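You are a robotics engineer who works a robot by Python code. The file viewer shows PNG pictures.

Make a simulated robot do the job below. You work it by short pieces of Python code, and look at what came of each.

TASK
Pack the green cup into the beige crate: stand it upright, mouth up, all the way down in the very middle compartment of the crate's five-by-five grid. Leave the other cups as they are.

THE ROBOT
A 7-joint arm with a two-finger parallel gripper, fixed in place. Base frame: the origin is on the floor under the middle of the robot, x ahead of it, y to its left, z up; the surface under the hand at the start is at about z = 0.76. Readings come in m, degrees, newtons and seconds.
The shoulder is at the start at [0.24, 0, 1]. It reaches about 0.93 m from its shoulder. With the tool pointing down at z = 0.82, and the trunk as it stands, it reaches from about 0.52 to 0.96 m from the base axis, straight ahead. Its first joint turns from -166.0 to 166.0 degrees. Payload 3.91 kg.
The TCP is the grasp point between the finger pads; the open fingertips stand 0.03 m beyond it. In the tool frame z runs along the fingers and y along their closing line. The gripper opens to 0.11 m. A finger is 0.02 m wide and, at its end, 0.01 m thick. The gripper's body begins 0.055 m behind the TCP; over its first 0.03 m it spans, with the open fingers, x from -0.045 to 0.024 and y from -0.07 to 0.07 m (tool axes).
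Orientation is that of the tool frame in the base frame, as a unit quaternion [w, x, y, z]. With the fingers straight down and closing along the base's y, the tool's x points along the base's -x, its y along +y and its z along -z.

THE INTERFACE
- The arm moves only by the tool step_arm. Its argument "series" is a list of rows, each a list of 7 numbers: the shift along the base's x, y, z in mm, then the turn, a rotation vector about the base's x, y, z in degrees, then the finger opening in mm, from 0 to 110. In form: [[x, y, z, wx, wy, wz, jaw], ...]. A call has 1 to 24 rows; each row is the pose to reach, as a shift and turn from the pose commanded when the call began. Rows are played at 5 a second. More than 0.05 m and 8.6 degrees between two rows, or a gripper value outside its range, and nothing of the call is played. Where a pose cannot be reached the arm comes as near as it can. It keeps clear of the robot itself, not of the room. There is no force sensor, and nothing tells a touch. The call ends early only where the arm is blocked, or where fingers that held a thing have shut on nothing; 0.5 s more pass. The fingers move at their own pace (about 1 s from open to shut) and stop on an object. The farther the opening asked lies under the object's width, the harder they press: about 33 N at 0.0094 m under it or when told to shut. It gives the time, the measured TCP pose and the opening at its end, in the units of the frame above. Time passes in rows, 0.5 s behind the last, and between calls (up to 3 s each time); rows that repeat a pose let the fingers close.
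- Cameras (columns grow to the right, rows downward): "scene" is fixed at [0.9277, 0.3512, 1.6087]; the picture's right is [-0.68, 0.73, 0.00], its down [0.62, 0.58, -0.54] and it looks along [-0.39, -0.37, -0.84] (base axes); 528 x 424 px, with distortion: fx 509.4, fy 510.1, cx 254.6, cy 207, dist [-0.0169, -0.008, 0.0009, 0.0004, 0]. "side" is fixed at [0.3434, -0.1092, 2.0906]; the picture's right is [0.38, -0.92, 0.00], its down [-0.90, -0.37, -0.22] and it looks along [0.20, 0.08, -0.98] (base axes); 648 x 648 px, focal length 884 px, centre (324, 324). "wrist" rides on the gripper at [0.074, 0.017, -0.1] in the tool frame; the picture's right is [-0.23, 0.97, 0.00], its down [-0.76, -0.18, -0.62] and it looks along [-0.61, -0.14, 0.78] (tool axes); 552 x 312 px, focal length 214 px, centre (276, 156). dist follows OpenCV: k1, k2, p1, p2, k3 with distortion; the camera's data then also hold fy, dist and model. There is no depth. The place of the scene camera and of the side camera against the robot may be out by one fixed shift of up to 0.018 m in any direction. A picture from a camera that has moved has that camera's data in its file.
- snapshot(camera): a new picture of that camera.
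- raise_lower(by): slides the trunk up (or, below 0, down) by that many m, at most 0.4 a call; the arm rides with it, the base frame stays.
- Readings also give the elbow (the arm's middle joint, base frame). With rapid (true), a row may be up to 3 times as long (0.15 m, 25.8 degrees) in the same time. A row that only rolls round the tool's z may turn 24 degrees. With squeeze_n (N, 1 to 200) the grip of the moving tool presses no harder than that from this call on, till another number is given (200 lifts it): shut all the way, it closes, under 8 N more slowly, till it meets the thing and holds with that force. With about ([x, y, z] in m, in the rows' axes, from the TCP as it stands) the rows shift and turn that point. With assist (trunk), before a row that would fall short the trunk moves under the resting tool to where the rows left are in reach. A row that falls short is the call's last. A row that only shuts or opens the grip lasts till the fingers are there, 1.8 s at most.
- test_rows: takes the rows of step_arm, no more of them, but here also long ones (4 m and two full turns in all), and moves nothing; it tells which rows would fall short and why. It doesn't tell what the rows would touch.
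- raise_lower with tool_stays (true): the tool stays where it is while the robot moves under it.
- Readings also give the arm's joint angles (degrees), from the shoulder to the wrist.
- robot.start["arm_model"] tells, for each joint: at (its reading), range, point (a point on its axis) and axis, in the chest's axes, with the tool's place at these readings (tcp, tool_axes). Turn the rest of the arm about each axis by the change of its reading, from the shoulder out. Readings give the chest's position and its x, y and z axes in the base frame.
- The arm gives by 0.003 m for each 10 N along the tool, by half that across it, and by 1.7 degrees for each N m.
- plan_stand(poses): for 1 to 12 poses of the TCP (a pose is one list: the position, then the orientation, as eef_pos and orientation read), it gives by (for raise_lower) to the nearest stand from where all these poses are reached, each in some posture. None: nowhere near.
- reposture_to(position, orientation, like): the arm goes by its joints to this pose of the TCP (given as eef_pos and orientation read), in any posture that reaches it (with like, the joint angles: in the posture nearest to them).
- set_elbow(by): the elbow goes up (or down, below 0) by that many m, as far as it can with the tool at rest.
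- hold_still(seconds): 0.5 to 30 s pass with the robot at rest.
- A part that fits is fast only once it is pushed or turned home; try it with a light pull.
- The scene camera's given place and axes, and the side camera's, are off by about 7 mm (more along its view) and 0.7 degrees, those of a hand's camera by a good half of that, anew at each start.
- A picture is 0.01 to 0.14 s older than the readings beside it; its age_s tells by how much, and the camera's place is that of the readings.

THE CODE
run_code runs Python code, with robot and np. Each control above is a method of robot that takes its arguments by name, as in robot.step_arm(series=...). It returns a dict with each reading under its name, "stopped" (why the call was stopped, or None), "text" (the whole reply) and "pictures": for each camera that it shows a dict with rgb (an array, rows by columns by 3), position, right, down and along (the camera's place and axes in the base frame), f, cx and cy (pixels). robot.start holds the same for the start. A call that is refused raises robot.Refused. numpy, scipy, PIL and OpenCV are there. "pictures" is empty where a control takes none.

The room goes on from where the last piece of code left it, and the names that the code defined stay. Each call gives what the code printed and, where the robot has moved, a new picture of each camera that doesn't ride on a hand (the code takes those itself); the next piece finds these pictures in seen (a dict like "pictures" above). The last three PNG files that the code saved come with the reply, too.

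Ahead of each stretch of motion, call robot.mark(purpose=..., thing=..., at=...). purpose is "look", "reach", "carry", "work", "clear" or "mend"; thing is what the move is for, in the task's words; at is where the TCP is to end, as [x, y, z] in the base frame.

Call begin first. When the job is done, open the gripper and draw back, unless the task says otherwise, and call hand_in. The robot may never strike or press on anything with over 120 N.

Request:
begin()

```text
The code runs in /workdir/runs/start0.
time_s: 0.0
eef_pos: [0.6429, 0.1792, 1.0716]
orientation: [0.0, 0.0, 1.0, 0.0]
grip_width: 0.1097
joint angles: [30.1, 109.6, -64.1, 99.5, -64.8, 110.5, -101.5]
elbow: [0.5435, -0.1423, 1.1359]
trunk travel left (down, up): [-0.515, 0.167]
chest position: [0.14, -0.0002, 1.0]
chest axes: [[1.0, 0.0, 0.0], [0.0, 1.0, 0.0], [0.0, 0.0, 1.0]]
at 0 s; pictures: scene, side
```

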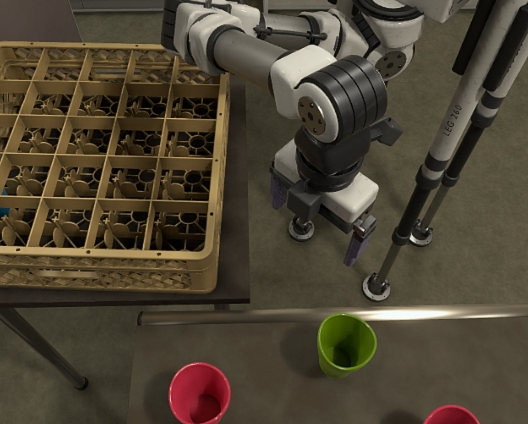

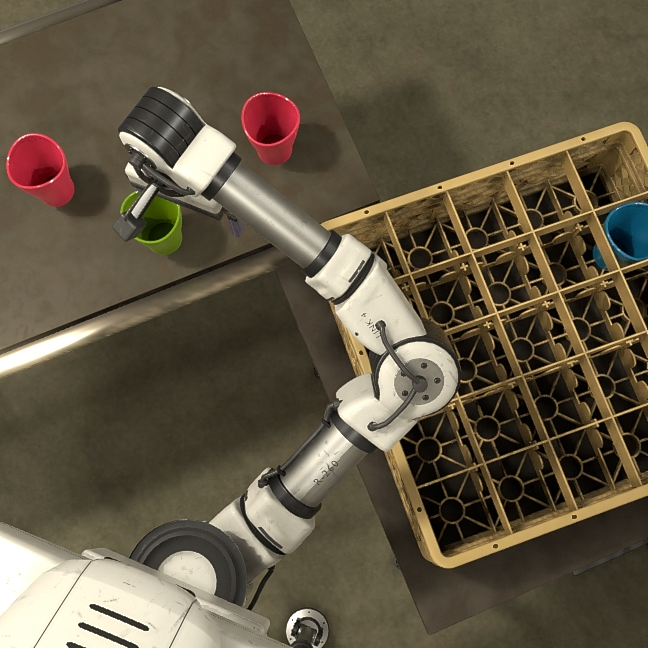

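```python
from PIL import Image
import cv2
print({k:v for k,v in robot.start.items() if k!='pictures'})
P={}
for c in ['scene','side','wrist']:
    r=robot.snapshot(camera=c)
    p=r['pictures'][c]; P[c]=p
    print(c,{k:v for k,v in p.items() if k!='rgb'})
    im=Image.fromarray(p['rgb']); im.resize((im.width*2,im.height*2),Image.LANCZOS).save(c+'0.png')
```

```text
{'stopped': None, 'text': 'time_s: 0.0\neef_pos: [0.6429, 0.1792, 1.0716]\norientation: [0.0, 0.0, 1.0, 0.0]\ngrip_width: 0.1097\njoint angles: [30.1, 109.6, -64.1, 99.5, -64.8, 110.5, -101.5]\nelbow: [0.5435, -0.1423, 1.1359]\ntrunk travel left (down, up): [-0.515, 0.167]\nchest position: [0.14, -0.0002, 1.0]\nchest axes: [[1.0, 0.0, 0.0], [0.0, 1.0, 0.0], [0.0, 0.0, 1.0]]', 'time_s': 0.0, 'eef_pos': [0.6429, 0.1792, 1.0716], 'orientation': [0.0, 0.0, 1.0, 0.0], 'grip_width': 0.1097, 'joint angles': [30.1, 109.6, -64.1, 99.5, -64.8, 110.5, -101.5], 'elbow': [0.5435, -0.1423, 1.1359], 'trunk travel left (down, up)': [-0.515, 0.167], 'chest position': [0.14, -0.0002, 1.0], 'chest axes': [[1.0, 0.0, 0.0], [0.0, 1.0, 0.0], [0.0, 0.0, 1.0]], 'arm_model': {'at': [30.08, 109.61, -64.09, 99.47, -64.79, 110.51, -101.45], 'range': [[-164.0, 164.0], [-66.0, 124.0], [-147.0, 147.0], [2.0, 147.0], [-164.0, 164.0], [-115.0, 115.0], [-172.0, 172.0]], 'point': [[0.1, 0.0, 0.1], [0.1, 0.0, 0.0], [0.188, -0.051, 0.0362], [0.4049, -0.1399, 0.1353], [0.4565, -0.0457, 0.1898], [0.5019, 0.179, 0.2757], [0.5019, 0.1791, 0.2057]], 'axis': [[0.0, 0.0, -1.0], [-0.5013, -0.8653, 0.0], [0.8151, -0.4722, 0.3356], [-0.4803, -0.2268, 0.8473], [0.1854, 0.9179, 0.3508], [-0.9802, 0.198, 0.0001], [0.0, 0.0005, -1.0]], 'slides': [False, False, False, False, False, False, False], 'tcp': [0.5019, 0.1791, 0.0707], 'tool_axes': [[-1.0, -0.0006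, 0.0], [-0.0006, 1.0, 0.0005], [0.0, 0.0005, -1.0]]}}
scene {'position': array([0.9277, 0.3512, 1.6087]), 'right': array([-0.6838,  0.7296,  0.    ]), 'down': array([ 0.6154,  0.5768, -0.5372]), 'along': array([-0.392 , -0.3674, -0.8434]), 'f': 509.4, 'cx': 254.6, 'cy': 207.0, 'fy': 510.1, 'dist': array([-0.0169, -0.008 ,  0.0009,  0.0004,  0.    ]), 'model': 'radial', 'age_s': 0.099}
side {'position': array([ 0.3434, -0.1092,  2.0906]), 'right': array([ 0.3805, -0.9248,  0.    ]), 'down': array([-0.9019, -0.3711, -0.2209]), 'along': array([ 0.2043,  0.0841, -0.9753]), 'f': 884.3, 'cx': 324.0, 'cy': 324.0, 'age_s': 0.058}
wrist {'position': array([0.5684, 0.1955, 1.1697]), 'right': array([0.2272, 0.9739, 0.0018]), 'down': array([ 0.7617, -0.1788,  0.6227]), 'along': array([ 0.6068, -0.1401, -0.7824]), 'f': 214.0, 'cx': 276.0, 'cy': 156.0, 'age_s': 0.047}
at 0 s; pictures: scene0.png, side0.png, wrist0.png
```

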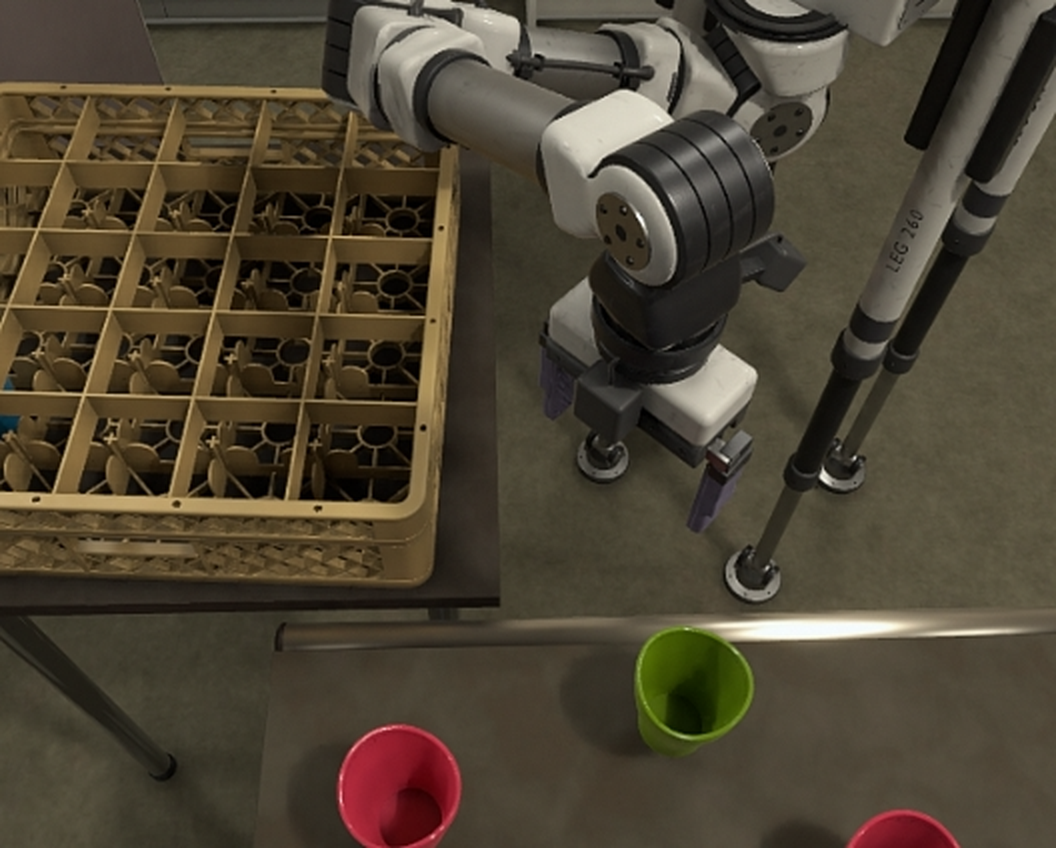

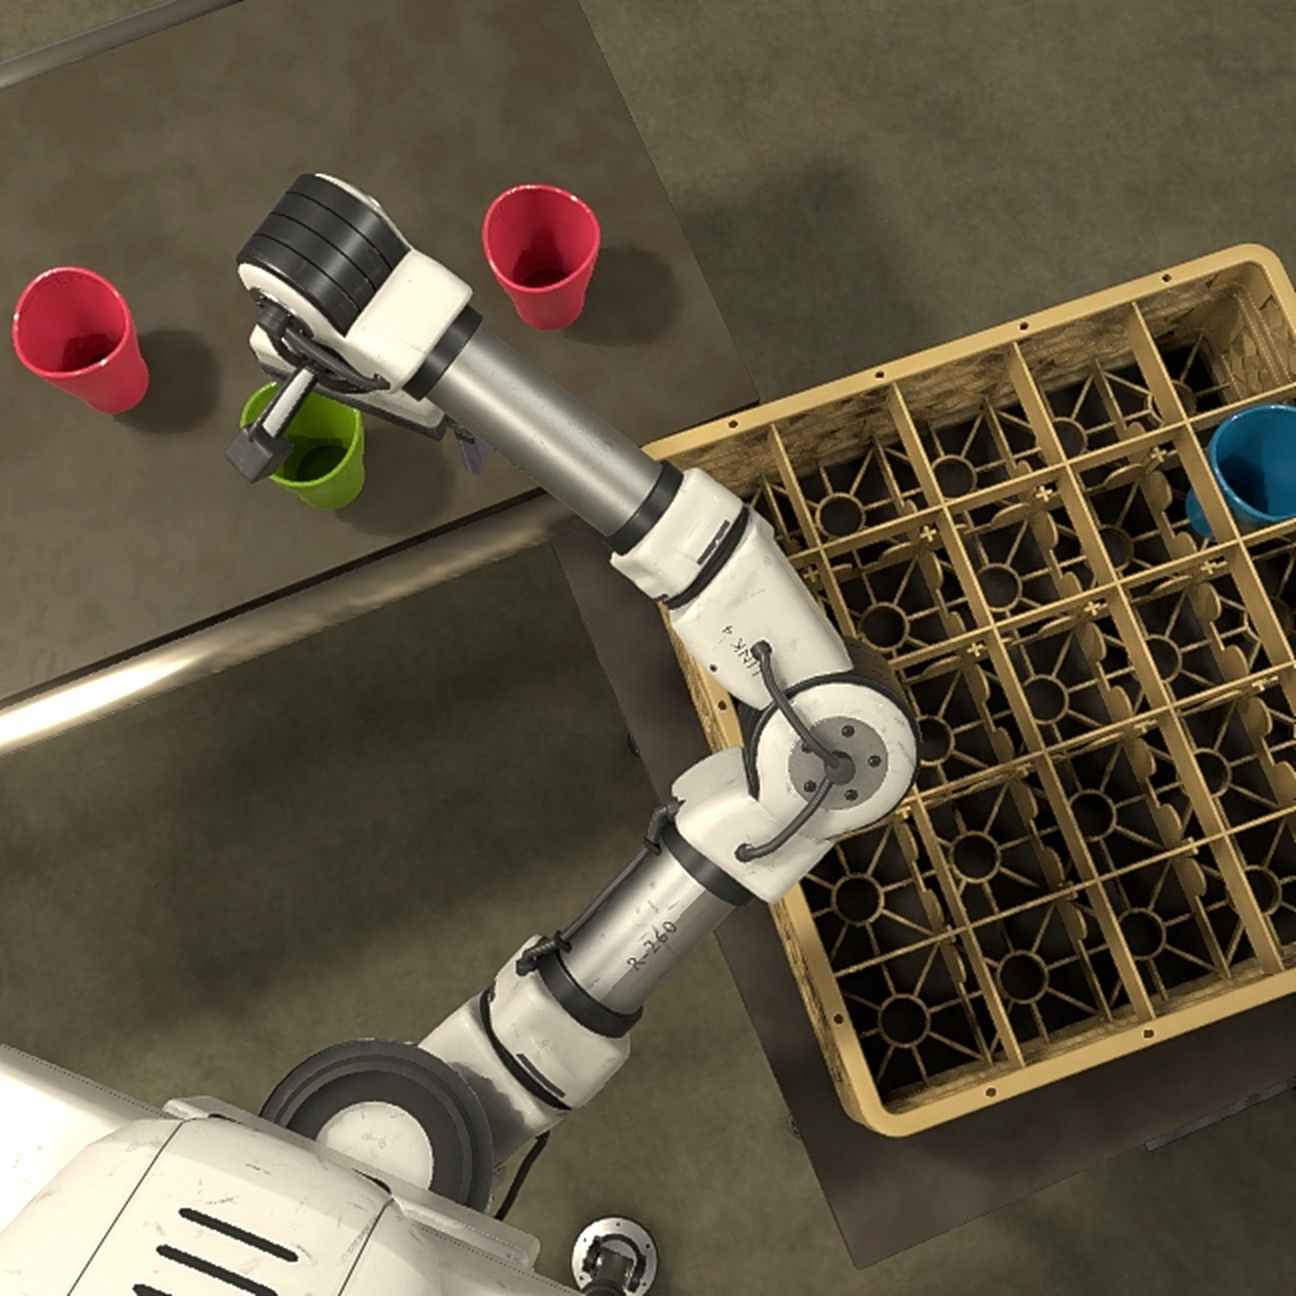

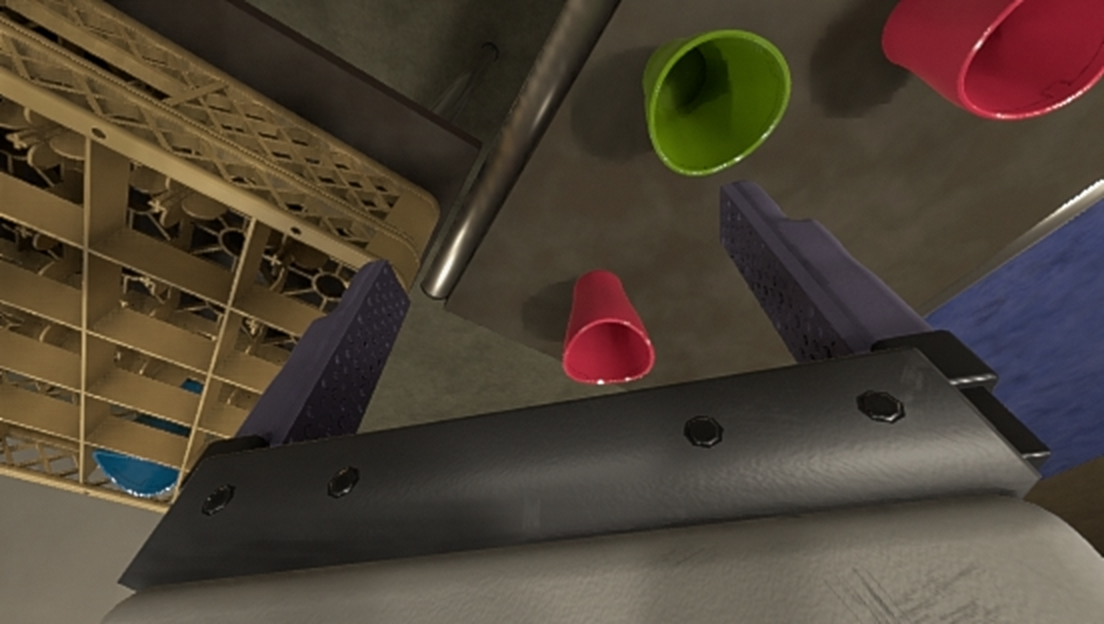

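```python
from PIL import ImageDraw
from scipy.optimize import least_squares
from scipy.spatial.transform import Rotation as Rot
def Rm(p):
    M=np.array([p['right'],p['down'],p['along']],float)
    u,s,vt=np.linalg.svd(M); return u@vt
def proj(p,X):
    X=np.atleast_2d(np.array(X,float))
    c=(X-p['position'])@Rm(p).T
    x=c[:,0]/c[:,2]; y=c[:,1]/c[:,2]
    if 'dist' in p and p['dist'] is not None:
        k1,k2,p1,p2,k3=p['dist']; r2=x*x+y*y; k=1+k1*r2+k2*r2**2+k3*r2**3
        x,y=x*k+2*p1*x*y+p2*(r2+2*x*x), y*k+p1*(r2+2*y*y)+2*p2*x*y
    return np.stack([p['f']*x+p['cx'],p.get('fy',p['f'])*y+p['cy']],1)
def ray(p,uv):
    x=(uv[0]-p['cx'])/p['f']; y=(uv[1]-p['cy'])/p.get('fy',p['f'])
    if 'dist' in p:
        x,y=cv2.undistortPoints(np.array([[[x,y]]]),np.eye(3),np.array(p['dist']))[0,0]
    d=Rm(p).T@np.array([x,y,1]); return d/np.linalg.norm(d)
def atz(p,uv,z):
    d=ray(p,uv); return p['position']+d*(z-p['position'][2])/d[2]
def tri(obs):
    A=np.zeros((3,3)); b=np.zeros(3)
    for p,uv in obs:
        d=ray(p,uv); M=np.eye(3)-np.outer(d,d); A+=M; b+=M@p['position']
    X=np.linalg.solve(A,b)
    return X,[np.round(proj(p,X)[0]-uv,1) for p,uv in obs]
def crop(p,box,s,name,pts=None,grid=10,gamma=1.0,lines=None):
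    rgb=p['rgb']
    if gamma!=1: rgb=(255*(rgb/255.)**gamma).astype(np.uint8)
    im=Image.fromarray(rgb).crop(box); im=im.resize((im.width*s,im.height*s),Image.BICUBIC)
    d=ImageDraw.Draw(im)
    if grid:
        for u in range((box[0]//grid+1)*grid,box[2],grid):
            x=(u-box[0]+.5)*s; d.line([x,0,x,6],fill='white'); d.text((x-8,7),str(u),fill='white')
        for v in range((box[1]//grid+1)*grid,box[3],grid):
            y=(v-box[1]+.5)*s; d.line([0,y,6,y],fill='white'); d.text((8,y-5),str(v),fill='white')
    if pts is not None:
        for u,v in pts:
            x=(u-box[0]+.5)*s; y=(v-box[1]+.5)*s; d.ellipse([x-1.5,y-1.5,x+1.5,y+1.5],fill='cyan')
    if lines is not None:
        for L in lines:
            d.line([((u-box[0]+.5)*s,(v-box[1]+.5)*s) for u,v in L],fill='magenta')
    im.save(name)
crop(P['scene'],(300,300,400,390),10,'a.png')
crop(P['side'],(100,175,200,265),10,'b.png')
crop(P['wrist'],(310,5,410,95),10,'c.png')
```

```text
at 0 s; pictures: a.png, b.png, c.png
```

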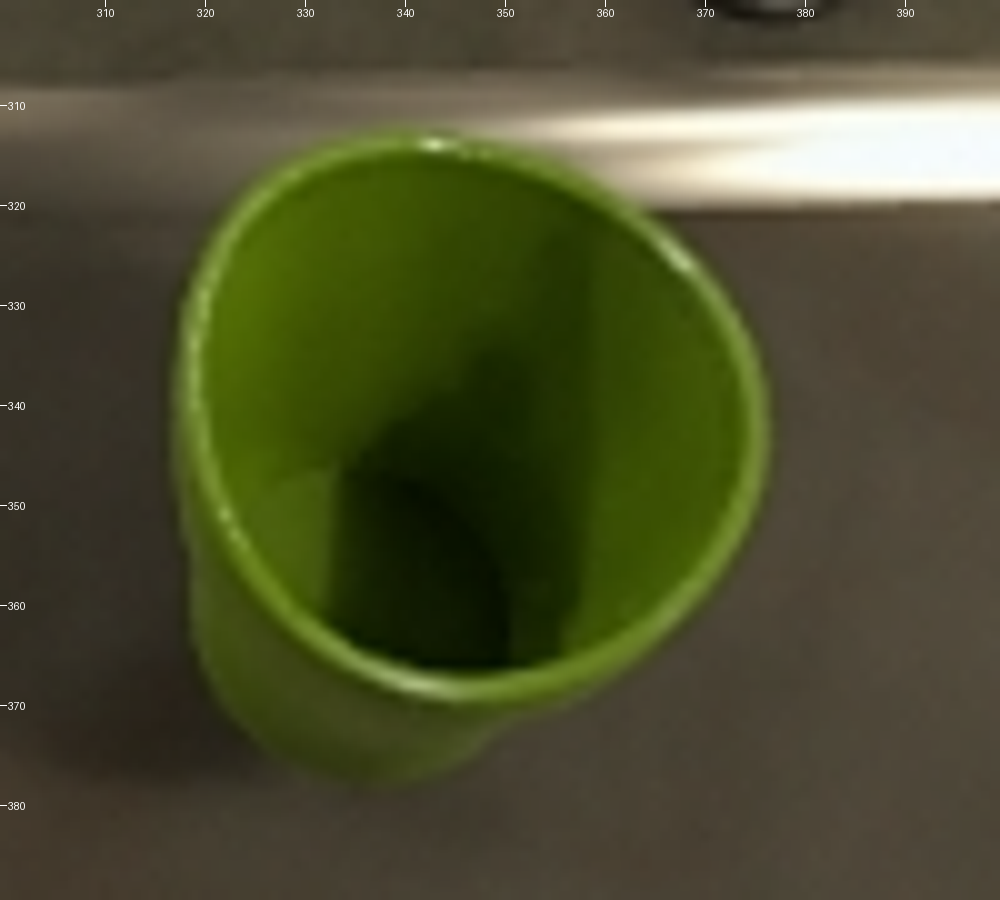

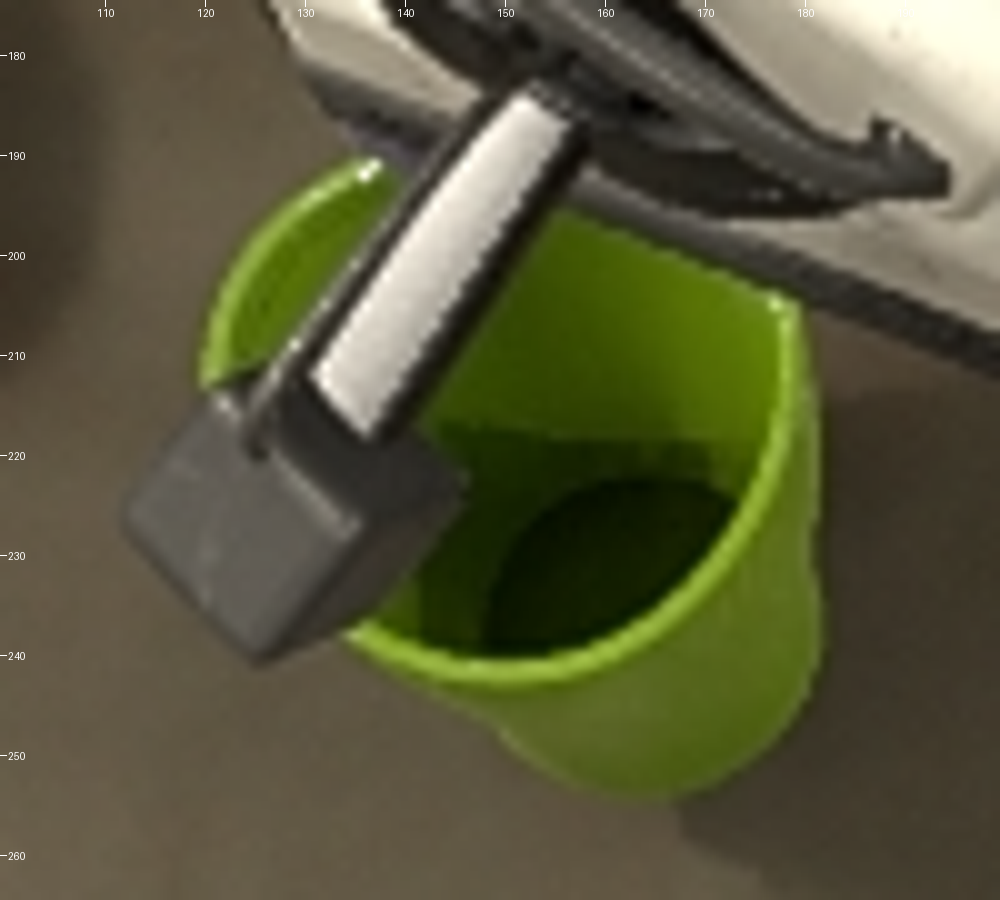

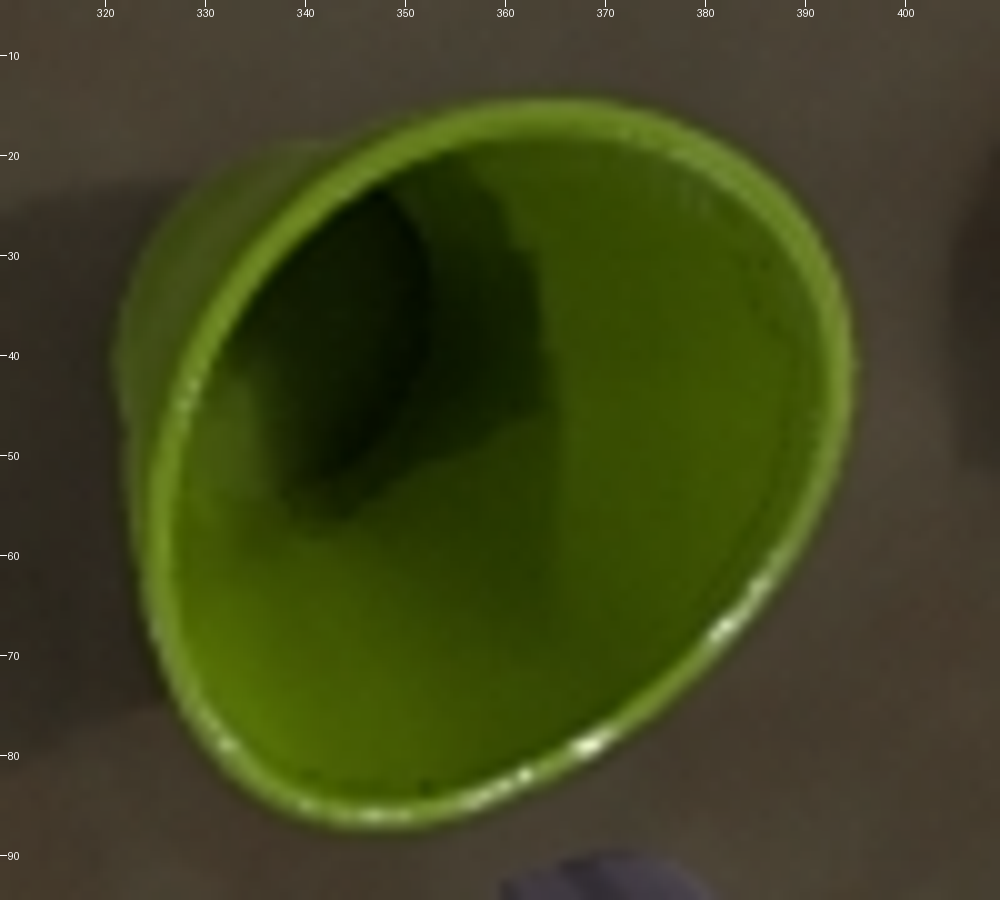

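```python
def multi(items,name):
    ims=[]
    for it in items:
        crop(*it[:3],'_t.png',**(it[3] if len(it)>3 else {})); ims.append(Image.open('_t.png').copy())
    W=sum(i.width for i in ims); H=max(i.height for i in ims)
    o=Image.new('RGB',(W,H)); x=0
    for i in ims: o.paste(i,(x,0)); x+=i.width
    import os; os.remove('_t.png')
    o.save(name)
multi([(P['scene'],(160,350,240,424),7),(P['side'],(230,85,310,170),7),(P['wrist'],(272,128,335,198),8)],'a.png')
crop(P['scene'],(0,30,260,320),5,'b.png',gamma=0.8)
crop(P['side'],(310,110,648,580),3,'c.png',grid=20,gamma=0.8)
```

```text
at 0 s; pictures: a.png, b.png, c.png
```

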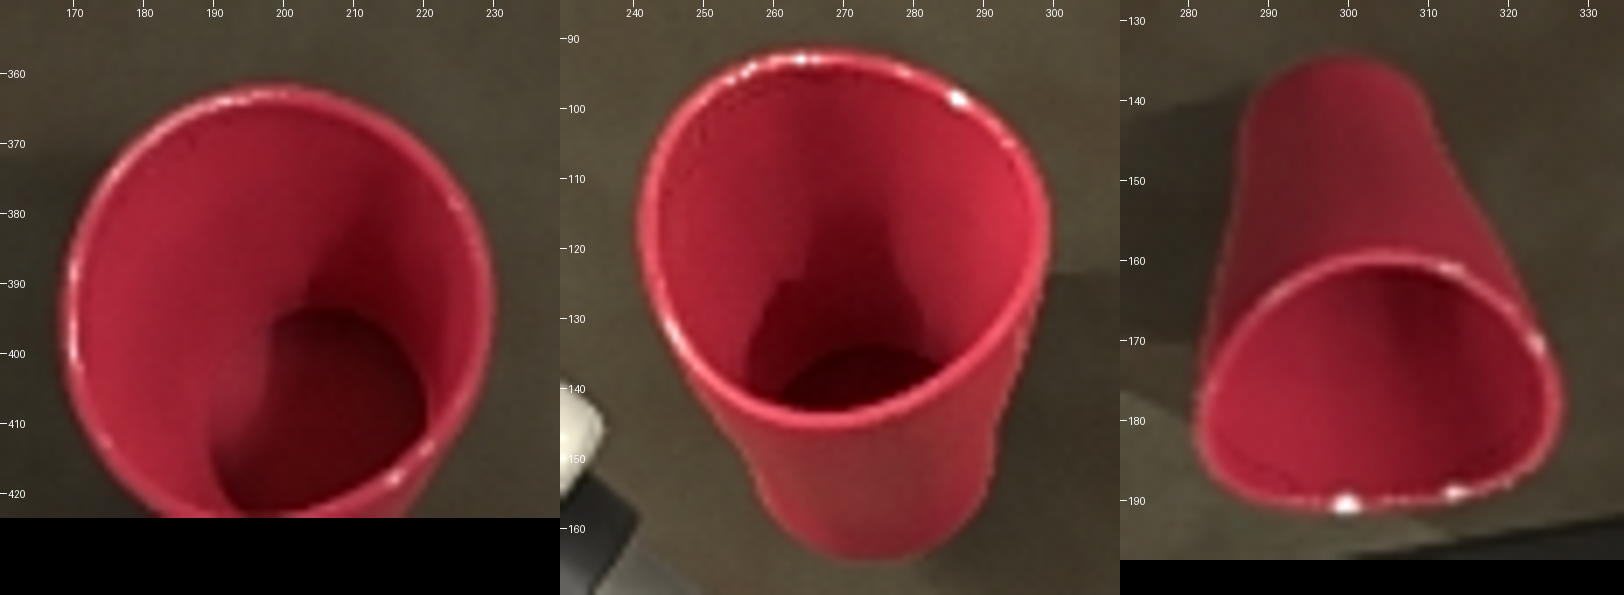

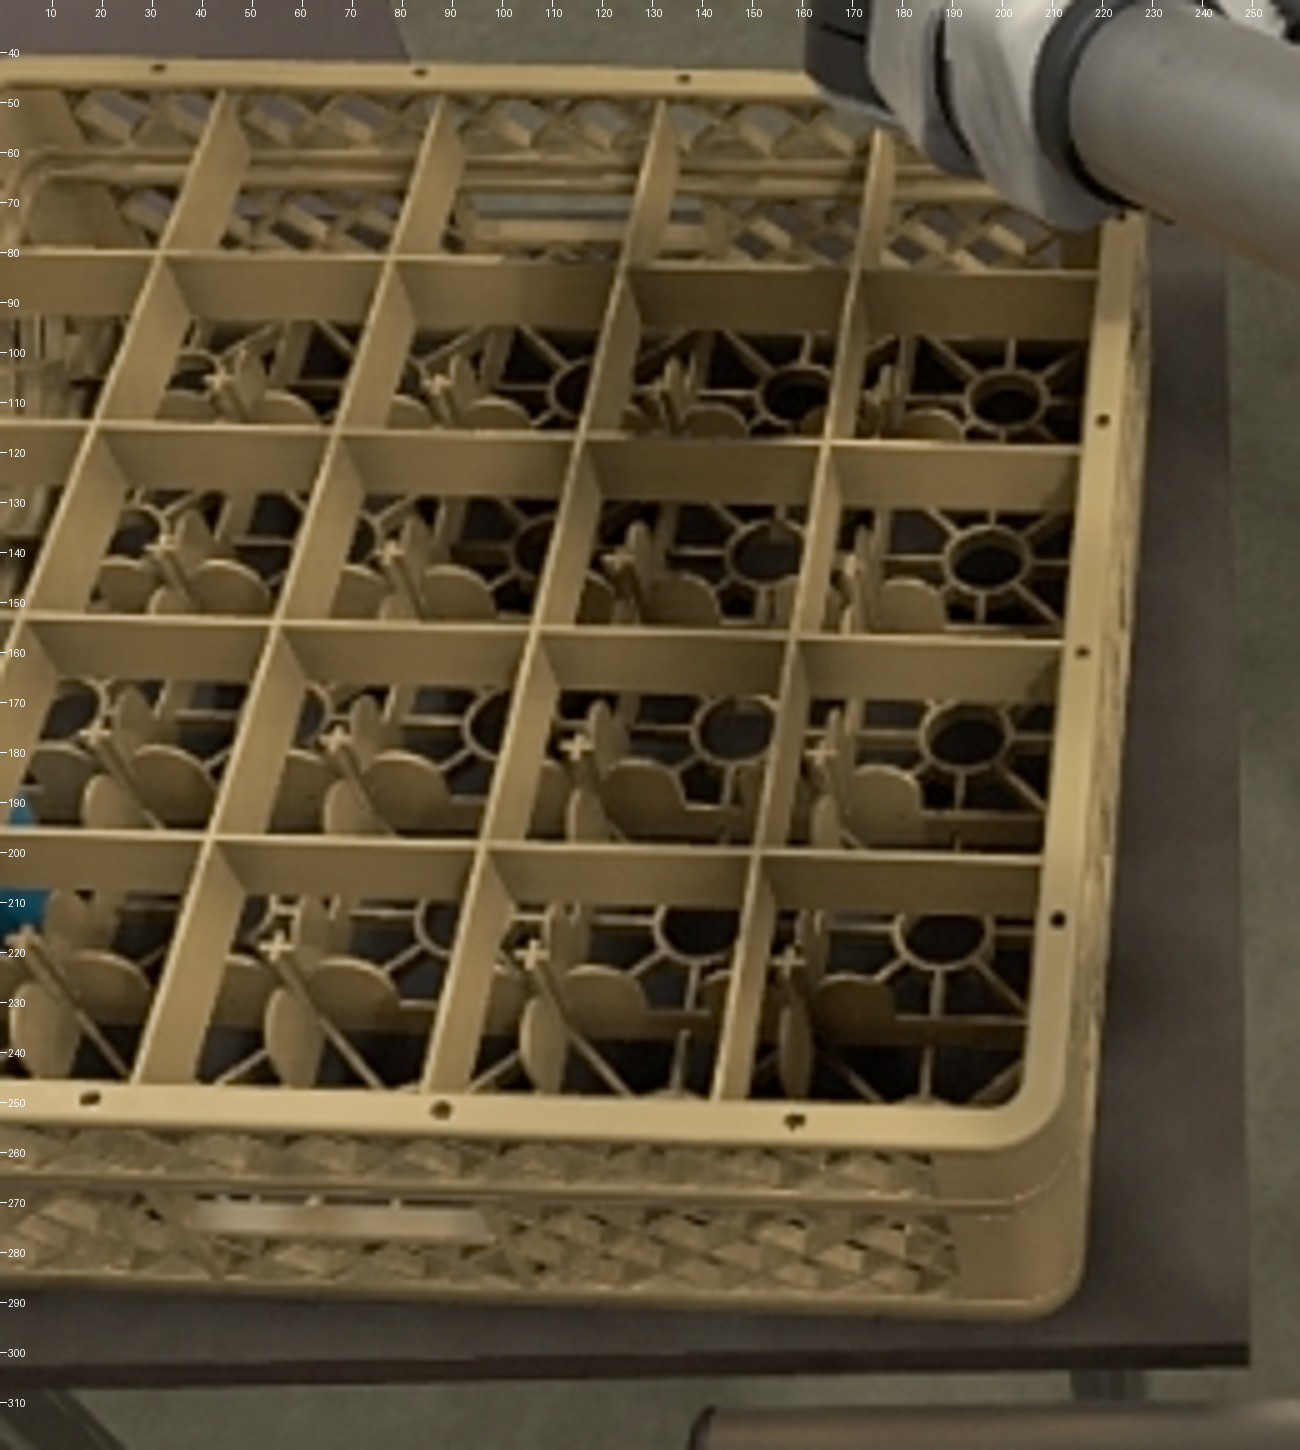

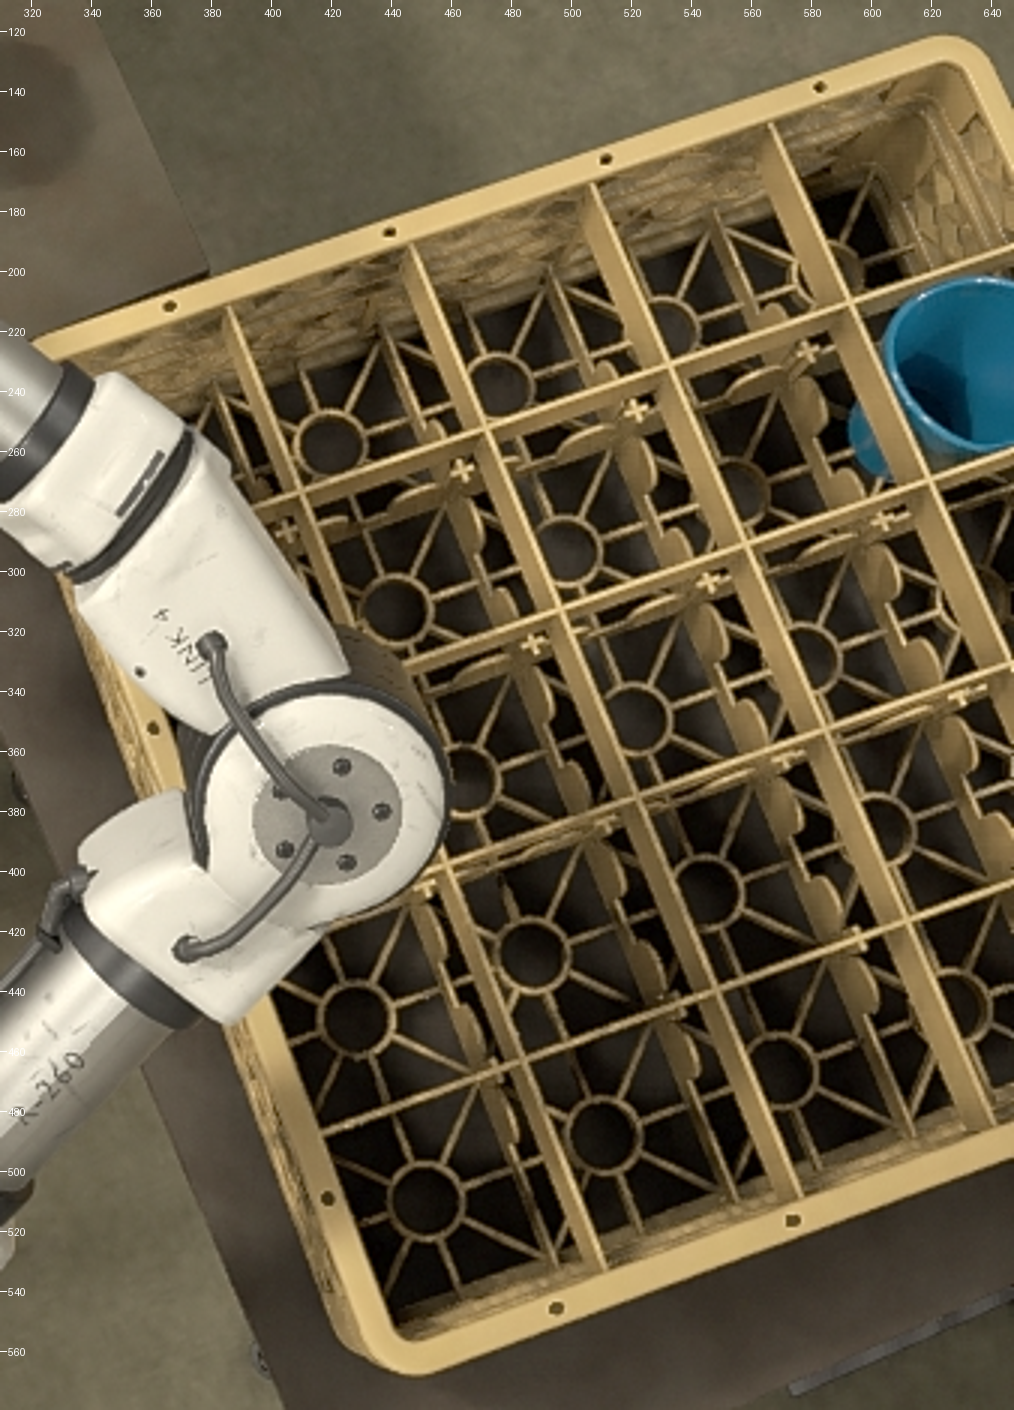

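```python
sc={(1,1):(756,852),(2,1):(483,845),(3,1):(209,837),(1,2):(793,636),(2,2):(535,629),(3,2):(277,623),(4,2):(20,616),(1,3):(826,443),(2,3):(581,437),(3,3):(337,430),(4,3):(93,424),(1,4):(856,269),(2,4):(623,264),(3,4):(391,258),(4,4):(160,253)}
sc={k:np.array([v[0]/5-.5,v[1]/5+29.5]) for k,v in sc.items()}
sd={(1,1):(302,493),(2,1):(484,430),(3,1):(667,366),(4,1):(849,303),(2,2):(560,612),(3,2):(745,547),(4,2):(929,483),(2,3):(636,798),(3,3):(824,732),(1,4):(523,1058),(2,4):(715,990),(3,4):(905,922)}
sd={k:np.array([v[0]/3+309.5,v[1]/3+109.5]) for k,v in sd.items()}
for k in sc:
    if k in sd:
        X,e=tri([(P['scene'],sc[k]),(P['side'],sd[k])]); print(k,X.round(4),e)
print('green',tri([(P['scene'],np.array([347,341])),(P['side'],np.array([149.5,214])),(P['wrist'],np.array([359,51]))]))
print('green sc/wr',tri([(P['scene'],np.array([347,341])),(P['wrist'],np.array([359,51]))]))
print('green sc/sd',tri([(P['scene'],np.array([347,341])),(P['side'],np.array([149.5,214]))]))
print('red',tri([(P['scene'],np.array([199,393])),(P['side'],np.array([269.5,118.5])),(P['wrist'],np.array([304,176]))]))
crop(P['wrist'],(0,0,260,270),5,'a.png',gamma=0.7)
crop(P['wrist'],(150,70,480,240),5,'b.png',gamma=0.7)
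crop(P['scene'],(250,90,420,280),7,'c.png',gamma=0.7)
```

```text
(1, 1) [ 0.7059 -0.0916  0.9011] [array([0.9, 0.1]), array([ 0.9, -0.4])]
(2, 1) [ 0.7666 -0.1593  0.9024] [array([0.9, 0.1]), array([ 0.9, -0.5])]
(3, 1) [ 0.828  -0.2276  0.9044] [array([0.8, 0.1]), array([ 0.8, -0.5])]
(2, 2) [ 0.6979 -0.2218  0.9001] [array([0.5, 0. ]), array([ 0.5, -0.3])]
(3, 2) [ 0.7592 -0.2903  0.9012] [array([0.4, 0. ]), array([ 0.4, -0.2])]
(4, 2) [ 0.8204 -0.3592  0.9025] [array([0.3, 0. ]), array([ 0.3, -0.2])]
(2, 3) [ 0.6294 -0.2833  0.8986] [array([0.3, 0. ]), array([ 0.3, -0.2])]
(3, 3) [ 0.6903 -0.3521  0.9   ] [array([0.1, 0. ]), array([ 0.2, -0.1])]
(1, 4) [ 0.4996 -0.2759  0.8969] [array([0., 0.]), array([ 0., -0.])]
(2, 4) [ 0.5606 -0.345   0.8972] [array([-0., -0.]), array([-0.,  0.])]
(3, 4) [ 0.6217 -0.4138  0.8985] [array([-0.1, -0. ]), array([-0.1,  0. ])]
green (array([0.65800249, 0.2901857 , 0.86396141]), [array([1.7, 0.1]), array([3.9, 0. ]), array([ 2.5, -1.2])])
green sc/wr (array([0.65914881, 0.28782151, 0.86201436]), [array([-0.2, -0. ]), array([ 0.2, -0.2])])
green sc/sd (array([0.65765408, 0.29162709, 0.86509455]), [array([2.8, 0.3]), array([ 2.8, -0.4])])
red (array([0.8597872 , 0.1858558 , 0.87280359]), [array([ 2.4, -0.3]), array([3.3, 0.1]), array([1.3, 0.2])])
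at 0 s; pictures: a.png, b.png, c.png
```

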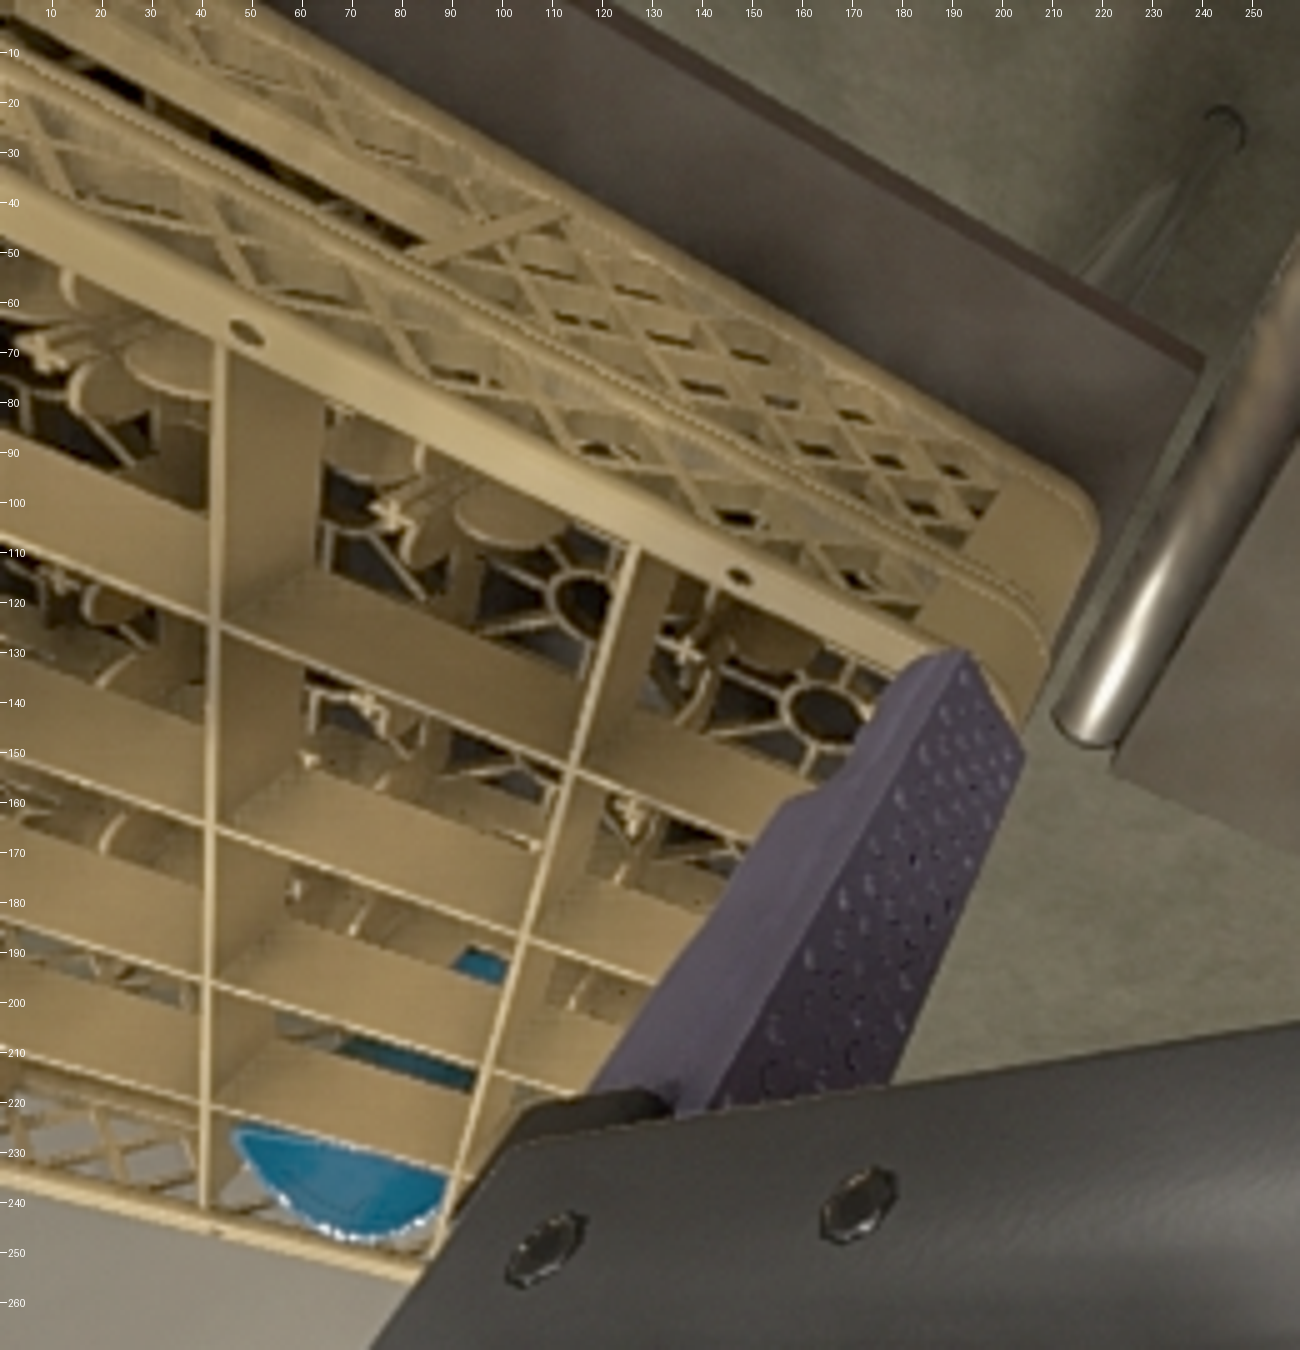

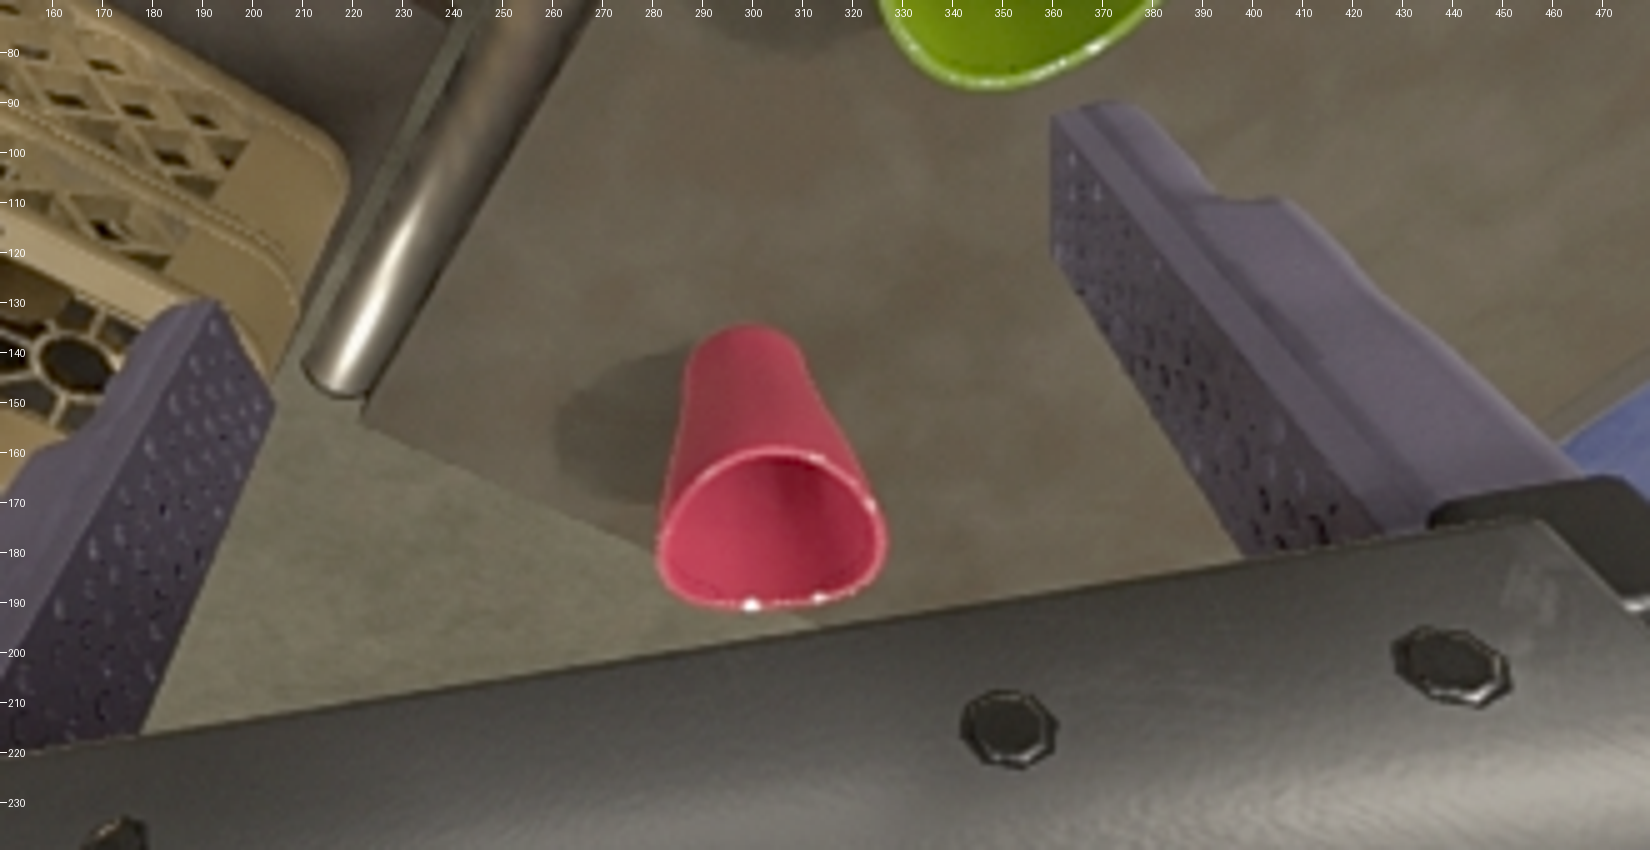

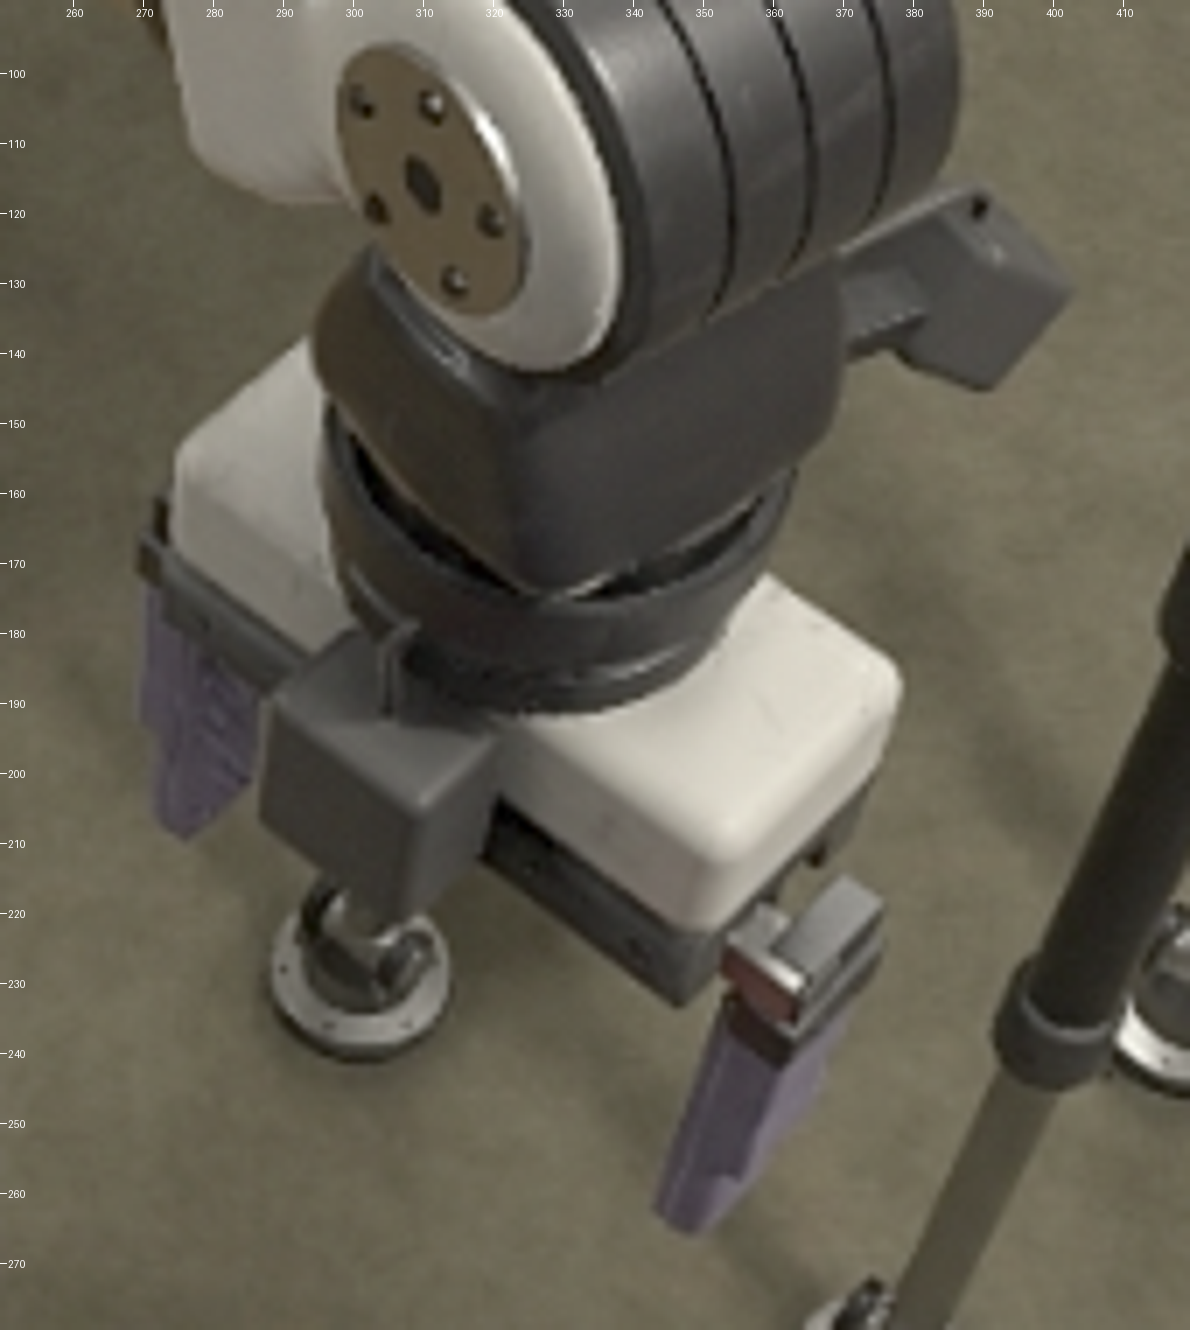

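```python
from scipy.ndimage import map_coordinates
def rimpts(p,c,r0,r1,ch,angs,outer=False):
    img=p['rgb'].astype(float); g=img[...,ch]
    out=[]
    for a in angs:
        rr=np.arange(r0,r1,0.1); u=c[0]+rr*np.cos(np.radians(a)); v=c[1]+rr*np.sin(np.radians(a))
        f=lambda d: map_coordinates(g,[v+d*np.sin(np.radians(a)),u+d*np.cos(np.radians(a))],order=3,mode='nearest')
        s=np.minimum(f(0)-f(-2.2),f(0)-f(2.2))+0.3*(2*f(0)-f(-2.2)-f(2.2))
        k=np.argmax(s); out.append((u[k],v[k]))
    return np.array(out)
RP={}
RP['g','scene']=rimpts(P['scene'],(347,341),24,32,1,[a for a in range(0,360,10) if not 255<a<325])
RP['g','side']=rimpts(P['side'],(149.5,214),24,32,1,[a for a in range(-10,350,10) if a<125 or 185<a<245])
RP['g','wrist']=rimpts(P['wrist'],(359,51),26,43,1,range(0,360,10))
RP['r','scene']=rimpts(P['scene'],(199,393),26,34,0,[a for a in range(0,360,10) if not 70<a<125])
RP['r','side']=rimpts(P['side'],(269.5,118.5),22,32,0,range(0,360,10))
RP['r','wrist']=rimpts(P['wrist'],(304,176),12,26,0,range(0,360,10))
RP['r2','side']=rimpts(P['side'],(36,160),22,33,0,range(0,360,10))
multi([(P['scene'],(300,300,400,390),5,dict(pts=RP['g','scene'])),(P['side'],(100,175,200,265),5,dict(pts=RP['g','side'])),(P['wrist'],(310,5,410,95),5,dict(pts=RP['g','wrist']))],'a.png')
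multi([(P['scene'],(160,350,240,424),5,dict(pts=RP['r','scene'])),(P['side'],(230,85,310,170),5,dict(pts=RP['r','side'])),(P['wrist'],(272,128,335,198),6,dict(pts=RP['r','wrist'])),(P['side'],(0,125,85,215),5,dict(pts=RP['r2','side']))],'b.png')
multi([(P['side'],(200,185,270,255),10,dict(gamma=0.7)),(P['side'],(570,185,648,285),8,dict(gamma=0.8))],'c.png')
```

```text
at 0 s; pictures: a.png, b.png, c.png
```

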